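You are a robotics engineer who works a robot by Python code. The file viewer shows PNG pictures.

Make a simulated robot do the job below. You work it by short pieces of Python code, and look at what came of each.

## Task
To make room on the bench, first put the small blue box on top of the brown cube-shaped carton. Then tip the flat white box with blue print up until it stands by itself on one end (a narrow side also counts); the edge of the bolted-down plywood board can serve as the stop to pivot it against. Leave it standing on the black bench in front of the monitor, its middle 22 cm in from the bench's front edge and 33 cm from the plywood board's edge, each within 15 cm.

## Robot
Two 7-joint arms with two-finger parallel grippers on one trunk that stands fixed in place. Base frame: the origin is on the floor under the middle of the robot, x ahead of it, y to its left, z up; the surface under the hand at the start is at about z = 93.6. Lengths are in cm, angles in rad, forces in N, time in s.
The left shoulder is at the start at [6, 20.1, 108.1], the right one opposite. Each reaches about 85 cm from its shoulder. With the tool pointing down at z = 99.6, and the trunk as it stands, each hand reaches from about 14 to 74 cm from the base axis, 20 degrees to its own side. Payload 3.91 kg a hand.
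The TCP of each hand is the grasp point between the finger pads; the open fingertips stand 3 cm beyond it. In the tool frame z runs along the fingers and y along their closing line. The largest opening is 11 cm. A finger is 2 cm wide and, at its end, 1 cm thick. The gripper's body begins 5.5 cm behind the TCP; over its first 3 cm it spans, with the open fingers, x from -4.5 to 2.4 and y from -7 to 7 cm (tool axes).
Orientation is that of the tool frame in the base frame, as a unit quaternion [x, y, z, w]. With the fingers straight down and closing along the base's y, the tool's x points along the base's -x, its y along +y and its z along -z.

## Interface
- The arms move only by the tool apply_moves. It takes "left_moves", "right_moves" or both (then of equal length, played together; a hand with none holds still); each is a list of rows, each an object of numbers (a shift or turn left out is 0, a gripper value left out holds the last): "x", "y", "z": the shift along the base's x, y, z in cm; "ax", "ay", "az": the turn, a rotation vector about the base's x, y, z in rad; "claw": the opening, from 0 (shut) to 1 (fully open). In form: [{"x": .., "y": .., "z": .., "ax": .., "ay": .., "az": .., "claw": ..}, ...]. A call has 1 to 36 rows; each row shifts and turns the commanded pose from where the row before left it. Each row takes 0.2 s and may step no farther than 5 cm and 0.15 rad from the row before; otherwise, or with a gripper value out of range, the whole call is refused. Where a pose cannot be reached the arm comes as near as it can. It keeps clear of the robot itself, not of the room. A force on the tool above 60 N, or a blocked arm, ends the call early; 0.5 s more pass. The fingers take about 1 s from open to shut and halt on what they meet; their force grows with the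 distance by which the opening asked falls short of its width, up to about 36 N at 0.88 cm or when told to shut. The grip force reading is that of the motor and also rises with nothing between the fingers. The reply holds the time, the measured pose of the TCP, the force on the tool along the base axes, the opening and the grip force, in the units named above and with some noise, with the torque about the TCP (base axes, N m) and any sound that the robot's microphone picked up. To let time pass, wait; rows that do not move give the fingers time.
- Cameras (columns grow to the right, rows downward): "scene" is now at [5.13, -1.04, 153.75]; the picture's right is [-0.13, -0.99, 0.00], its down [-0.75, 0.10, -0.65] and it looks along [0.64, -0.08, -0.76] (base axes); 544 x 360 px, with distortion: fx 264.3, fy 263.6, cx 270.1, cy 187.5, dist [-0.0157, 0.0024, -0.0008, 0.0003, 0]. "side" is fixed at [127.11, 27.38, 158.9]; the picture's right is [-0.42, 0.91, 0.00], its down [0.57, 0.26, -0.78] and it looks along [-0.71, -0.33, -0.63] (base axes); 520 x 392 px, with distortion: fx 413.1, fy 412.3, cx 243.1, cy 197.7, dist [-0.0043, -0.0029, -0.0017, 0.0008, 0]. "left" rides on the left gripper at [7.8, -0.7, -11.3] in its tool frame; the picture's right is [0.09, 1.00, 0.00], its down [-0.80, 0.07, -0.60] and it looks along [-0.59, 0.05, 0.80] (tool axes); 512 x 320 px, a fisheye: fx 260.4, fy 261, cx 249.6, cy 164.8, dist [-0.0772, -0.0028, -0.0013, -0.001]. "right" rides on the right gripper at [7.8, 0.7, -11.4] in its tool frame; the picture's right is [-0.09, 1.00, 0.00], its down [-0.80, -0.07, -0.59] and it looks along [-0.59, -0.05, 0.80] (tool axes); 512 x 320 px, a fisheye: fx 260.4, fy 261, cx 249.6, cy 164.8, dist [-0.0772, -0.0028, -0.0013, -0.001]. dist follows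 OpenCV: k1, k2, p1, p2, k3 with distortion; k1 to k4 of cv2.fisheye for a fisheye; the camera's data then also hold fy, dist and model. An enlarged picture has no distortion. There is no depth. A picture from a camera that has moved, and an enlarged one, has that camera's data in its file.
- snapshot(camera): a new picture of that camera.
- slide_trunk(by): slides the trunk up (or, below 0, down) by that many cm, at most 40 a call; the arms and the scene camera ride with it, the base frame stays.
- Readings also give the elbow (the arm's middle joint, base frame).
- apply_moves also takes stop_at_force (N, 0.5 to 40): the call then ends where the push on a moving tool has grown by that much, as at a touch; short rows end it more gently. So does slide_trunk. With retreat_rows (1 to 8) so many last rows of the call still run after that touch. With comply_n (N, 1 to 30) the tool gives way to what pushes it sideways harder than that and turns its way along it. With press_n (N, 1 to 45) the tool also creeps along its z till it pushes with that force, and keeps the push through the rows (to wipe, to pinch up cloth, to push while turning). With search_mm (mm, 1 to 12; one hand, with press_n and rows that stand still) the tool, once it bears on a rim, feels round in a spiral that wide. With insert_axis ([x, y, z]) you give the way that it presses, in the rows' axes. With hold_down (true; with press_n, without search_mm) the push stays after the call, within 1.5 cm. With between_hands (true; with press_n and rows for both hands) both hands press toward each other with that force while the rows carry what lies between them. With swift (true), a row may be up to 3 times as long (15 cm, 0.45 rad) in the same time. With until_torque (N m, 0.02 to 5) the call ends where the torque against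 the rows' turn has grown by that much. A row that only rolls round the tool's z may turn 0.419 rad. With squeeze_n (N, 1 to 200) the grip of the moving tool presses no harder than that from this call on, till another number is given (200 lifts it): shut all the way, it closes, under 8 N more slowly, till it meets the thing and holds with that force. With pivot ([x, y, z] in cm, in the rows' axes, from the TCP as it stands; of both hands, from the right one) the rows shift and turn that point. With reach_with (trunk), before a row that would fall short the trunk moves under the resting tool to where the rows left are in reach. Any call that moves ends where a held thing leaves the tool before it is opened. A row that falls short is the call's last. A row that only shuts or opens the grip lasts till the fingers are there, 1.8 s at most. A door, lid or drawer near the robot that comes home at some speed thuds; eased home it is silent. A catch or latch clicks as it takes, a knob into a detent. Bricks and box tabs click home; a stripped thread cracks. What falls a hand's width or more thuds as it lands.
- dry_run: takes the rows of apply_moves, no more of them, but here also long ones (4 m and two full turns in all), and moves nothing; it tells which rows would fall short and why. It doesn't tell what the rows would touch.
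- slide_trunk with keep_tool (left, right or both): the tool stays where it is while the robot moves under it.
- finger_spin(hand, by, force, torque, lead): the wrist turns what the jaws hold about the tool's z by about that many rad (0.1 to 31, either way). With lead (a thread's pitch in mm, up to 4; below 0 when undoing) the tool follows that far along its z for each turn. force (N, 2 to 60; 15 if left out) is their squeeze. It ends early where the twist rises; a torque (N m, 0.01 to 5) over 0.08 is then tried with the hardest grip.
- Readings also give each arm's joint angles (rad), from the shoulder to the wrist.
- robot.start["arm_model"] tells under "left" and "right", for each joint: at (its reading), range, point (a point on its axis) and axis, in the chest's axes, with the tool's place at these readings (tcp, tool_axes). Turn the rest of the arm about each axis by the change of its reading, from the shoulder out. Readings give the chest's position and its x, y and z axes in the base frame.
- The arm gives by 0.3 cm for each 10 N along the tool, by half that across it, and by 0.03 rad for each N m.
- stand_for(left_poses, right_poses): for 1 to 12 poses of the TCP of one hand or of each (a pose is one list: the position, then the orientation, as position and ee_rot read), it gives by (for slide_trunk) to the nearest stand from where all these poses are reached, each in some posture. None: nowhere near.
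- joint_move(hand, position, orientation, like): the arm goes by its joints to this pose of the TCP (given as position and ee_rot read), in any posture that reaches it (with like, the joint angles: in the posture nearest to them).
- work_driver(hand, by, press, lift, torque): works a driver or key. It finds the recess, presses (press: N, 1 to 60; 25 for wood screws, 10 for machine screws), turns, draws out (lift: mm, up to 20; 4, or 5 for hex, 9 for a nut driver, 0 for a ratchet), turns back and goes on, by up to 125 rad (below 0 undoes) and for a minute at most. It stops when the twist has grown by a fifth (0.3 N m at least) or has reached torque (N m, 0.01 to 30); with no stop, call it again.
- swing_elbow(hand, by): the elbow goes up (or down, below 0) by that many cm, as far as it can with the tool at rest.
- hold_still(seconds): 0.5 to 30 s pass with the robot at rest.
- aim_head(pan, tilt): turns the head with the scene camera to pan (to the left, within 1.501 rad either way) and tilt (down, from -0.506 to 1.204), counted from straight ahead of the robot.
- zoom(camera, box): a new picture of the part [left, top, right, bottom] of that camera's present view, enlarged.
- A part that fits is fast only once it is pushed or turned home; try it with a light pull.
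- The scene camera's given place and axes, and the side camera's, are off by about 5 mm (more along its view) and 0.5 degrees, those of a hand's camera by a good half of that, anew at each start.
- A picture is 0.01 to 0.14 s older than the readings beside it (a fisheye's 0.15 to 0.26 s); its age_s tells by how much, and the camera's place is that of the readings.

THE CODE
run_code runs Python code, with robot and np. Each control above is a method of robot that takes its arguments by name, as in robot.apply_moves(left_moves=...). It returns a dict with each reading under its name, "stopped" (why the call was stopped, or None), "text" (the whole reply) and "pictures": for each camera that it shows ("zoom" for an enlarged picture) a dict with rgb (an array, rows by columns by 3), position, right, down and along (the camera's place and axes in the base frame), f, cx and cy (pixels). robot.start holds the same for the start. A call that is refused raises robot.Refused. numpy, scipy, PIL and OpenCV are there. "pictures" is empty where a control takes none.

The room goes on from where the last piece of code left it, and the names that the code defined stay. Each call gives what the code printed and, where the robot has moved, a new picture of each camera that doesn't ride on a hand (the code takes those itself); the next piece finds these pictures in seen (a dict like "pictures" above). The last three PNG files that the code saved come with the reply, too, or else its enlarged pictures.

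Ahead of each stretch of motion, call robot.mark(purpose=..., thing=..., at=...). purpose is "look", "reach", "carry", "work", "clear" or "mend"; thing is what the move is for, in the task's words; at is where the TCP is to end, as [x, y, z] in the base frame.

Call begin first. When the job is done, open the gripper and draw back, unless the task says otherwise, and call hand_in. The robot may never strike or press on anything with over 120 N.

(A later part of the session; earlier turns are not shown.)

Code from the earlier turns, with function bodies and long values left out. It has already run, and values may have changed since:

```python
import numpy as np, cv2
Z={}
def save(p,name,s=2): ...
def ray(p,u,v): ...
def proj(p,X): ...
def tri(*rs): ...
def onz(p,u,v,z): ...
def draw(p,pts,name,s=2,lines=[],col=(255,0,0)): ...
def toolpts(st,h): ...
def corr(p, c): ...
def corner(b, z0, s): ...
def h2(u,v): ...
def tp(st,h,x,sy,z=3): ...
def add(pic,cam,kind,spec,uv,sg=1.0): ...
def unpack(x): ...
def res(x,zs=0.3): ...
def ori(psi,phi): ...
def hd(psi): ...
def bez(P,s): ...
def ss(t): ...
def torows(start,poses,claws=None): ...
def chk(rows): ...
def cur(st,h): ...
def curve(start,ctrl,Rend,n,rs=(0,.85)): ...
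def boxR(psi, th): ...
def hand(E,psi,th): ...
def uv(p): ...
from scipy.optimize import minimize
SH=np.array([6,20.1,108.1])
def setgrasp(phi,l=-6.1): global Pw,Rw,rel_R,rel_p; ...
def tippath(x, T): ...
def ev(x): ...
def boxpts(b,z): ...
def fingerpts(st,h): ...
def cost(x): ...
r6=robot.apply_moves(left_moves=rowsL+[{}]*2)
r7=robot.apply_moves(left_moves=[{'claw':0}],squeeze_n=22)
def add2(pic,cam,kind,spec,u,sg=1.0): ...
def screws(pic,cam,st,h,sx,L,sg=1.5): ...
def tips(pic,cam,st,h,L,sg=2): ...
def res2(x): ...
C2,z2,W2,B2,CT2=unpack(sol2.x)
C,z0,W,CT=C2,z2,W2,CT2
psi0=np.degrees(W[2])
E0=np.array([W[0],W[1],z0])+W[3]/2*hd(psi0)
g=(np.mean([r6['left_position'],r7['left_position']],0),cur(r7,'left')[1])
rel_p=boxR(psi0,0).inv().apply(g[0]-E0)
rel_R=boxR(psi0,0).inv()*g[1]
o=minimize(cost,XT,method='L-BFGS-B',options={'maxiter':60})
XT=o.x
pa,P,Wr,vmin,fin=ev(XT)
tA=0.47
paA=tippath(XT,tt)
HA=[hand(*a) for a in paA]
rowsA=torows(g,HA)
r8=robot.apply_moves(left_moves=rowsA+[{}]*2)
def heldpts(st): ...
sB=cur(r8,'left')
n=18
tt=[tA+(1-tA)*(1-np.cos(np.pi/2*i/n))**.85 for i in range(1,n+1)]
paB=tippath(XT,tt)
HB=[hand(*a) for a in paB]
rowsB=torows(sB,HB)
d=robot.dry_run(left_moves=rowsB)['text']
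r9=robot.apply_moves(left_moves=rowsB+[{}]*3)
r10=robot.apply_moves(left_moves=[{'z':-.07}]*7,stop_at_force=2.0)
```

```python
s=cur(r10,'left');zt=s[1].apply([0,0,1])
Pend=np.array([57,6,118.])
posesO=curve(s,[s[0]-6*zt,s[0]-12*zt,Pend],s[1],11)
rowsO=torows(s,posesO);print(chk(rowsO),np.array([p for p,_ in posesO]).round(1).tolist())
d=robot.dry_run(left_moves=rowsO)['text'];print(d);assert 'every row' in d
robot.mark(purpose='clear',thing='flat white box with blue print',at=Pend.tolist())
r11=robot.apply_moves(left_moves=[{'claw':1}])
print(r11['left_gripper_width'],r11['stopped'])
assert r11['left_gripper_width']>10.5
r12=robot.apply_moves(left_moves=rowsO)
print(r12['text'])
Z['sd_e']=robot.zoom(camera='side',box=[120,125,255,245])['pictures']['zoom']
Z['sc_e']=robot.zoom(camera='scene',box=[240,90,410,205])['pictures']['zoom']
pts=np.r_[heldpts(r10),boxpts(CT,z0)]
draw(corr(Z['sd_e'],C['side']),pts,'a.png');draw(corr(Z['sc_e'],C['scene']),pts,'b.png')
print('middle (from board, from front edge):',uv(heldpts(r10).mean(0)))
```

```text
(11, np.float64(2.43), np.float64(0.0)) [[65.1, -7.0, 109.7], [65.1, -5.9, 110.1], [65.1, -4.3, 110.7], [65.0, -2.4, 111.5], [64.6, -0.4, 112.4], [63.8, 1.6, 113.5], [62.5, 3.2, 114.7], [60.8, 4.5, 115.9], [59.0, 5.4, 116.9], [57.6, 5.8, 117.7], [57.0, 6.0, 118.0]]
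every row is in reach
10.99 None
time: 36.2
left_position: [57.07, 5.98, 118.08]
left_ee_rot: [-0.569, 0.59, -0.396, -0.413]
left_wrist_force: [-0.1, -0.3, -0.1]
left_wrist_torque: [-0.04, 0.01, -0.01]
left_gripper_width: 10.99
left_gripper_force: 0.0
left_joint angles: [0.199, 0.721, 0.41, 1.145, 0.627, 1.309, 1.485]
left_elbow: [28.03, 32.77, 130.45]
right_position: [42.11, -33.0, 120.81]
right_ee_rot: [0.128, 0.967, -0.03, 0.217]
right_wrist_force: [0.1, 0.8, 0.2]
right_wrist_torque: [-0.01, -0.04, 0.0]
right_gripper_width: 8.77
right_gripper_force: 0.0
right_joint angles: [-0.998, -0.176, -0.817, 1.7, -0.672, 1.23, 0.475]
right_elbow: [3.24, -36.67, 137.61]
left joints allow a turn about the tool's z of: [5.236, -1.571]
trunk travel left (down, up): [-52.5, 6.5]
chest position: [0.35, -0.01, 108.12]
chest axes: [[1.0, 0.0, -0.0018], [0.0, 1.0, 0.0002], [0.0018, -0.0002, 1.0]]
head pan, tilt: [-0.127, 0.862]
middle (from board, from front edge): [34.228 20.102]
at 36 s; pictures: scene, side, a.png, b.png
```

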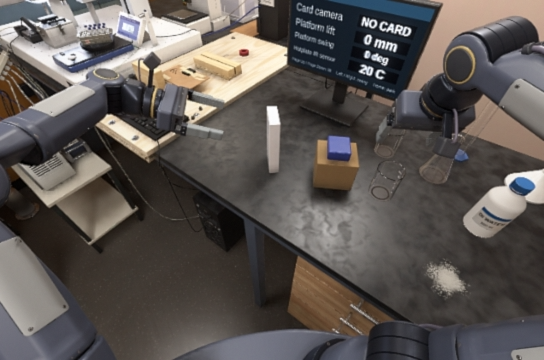

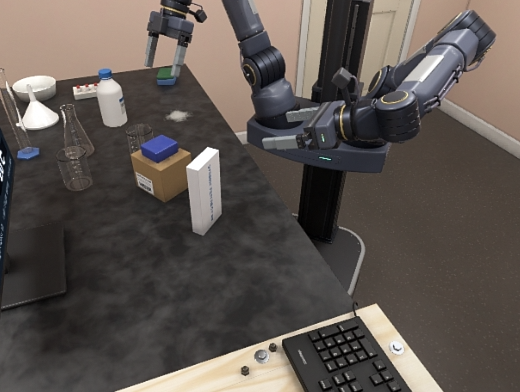

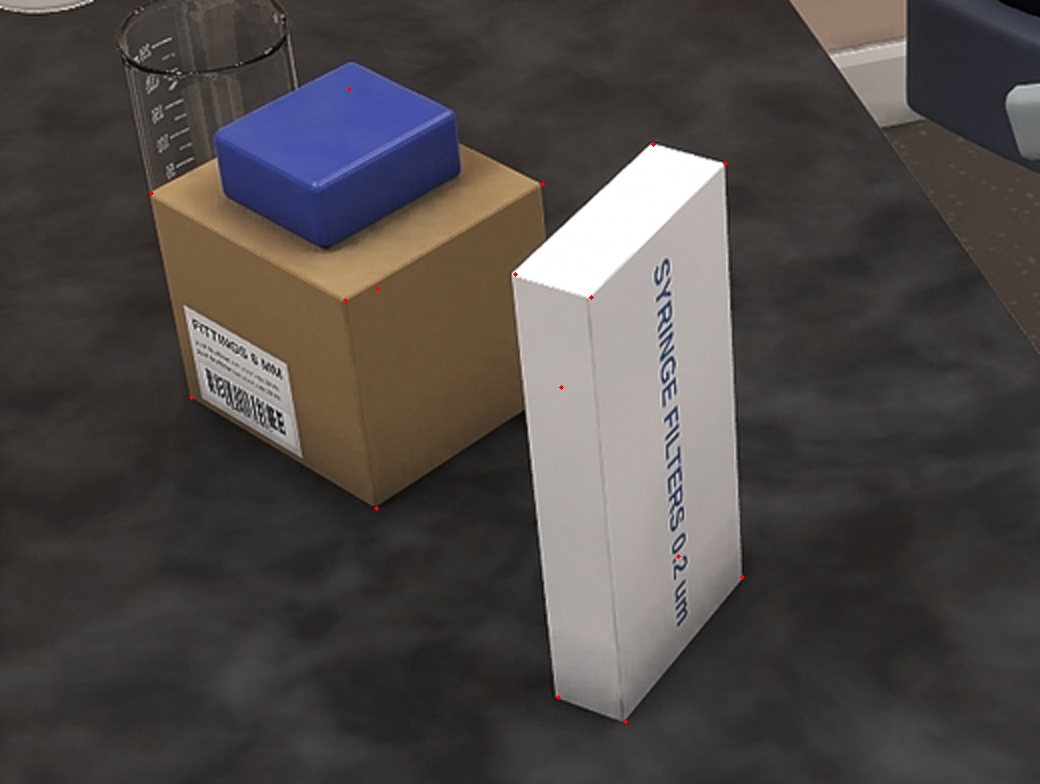

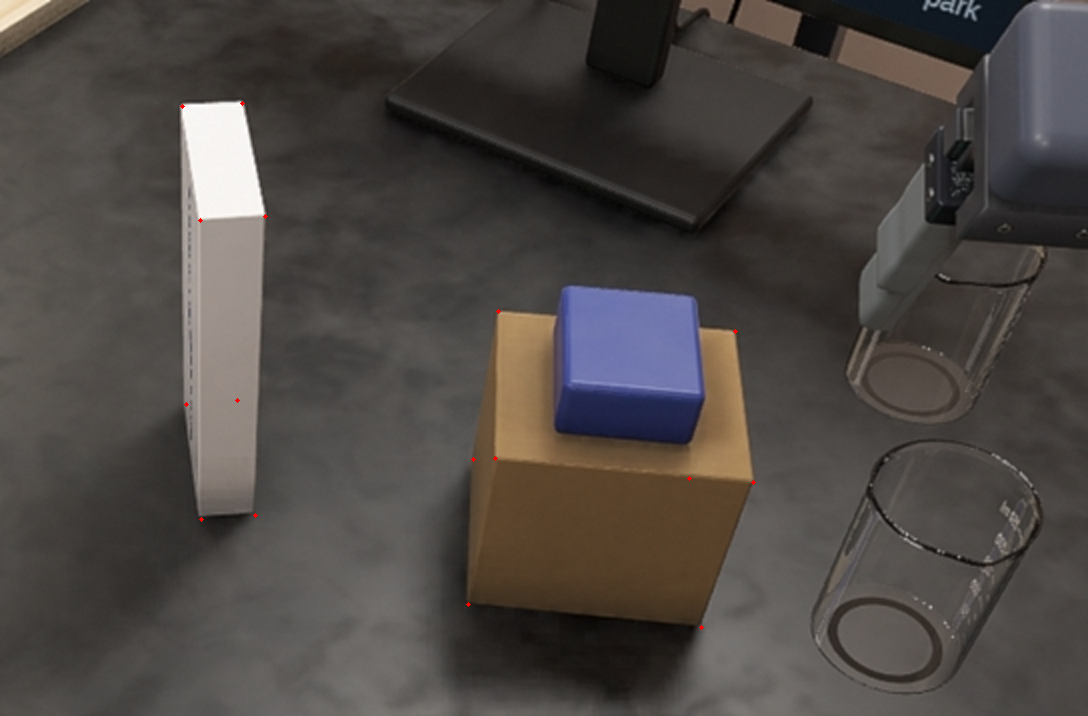

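Request:
hand_in()

```text
Handed in.
```

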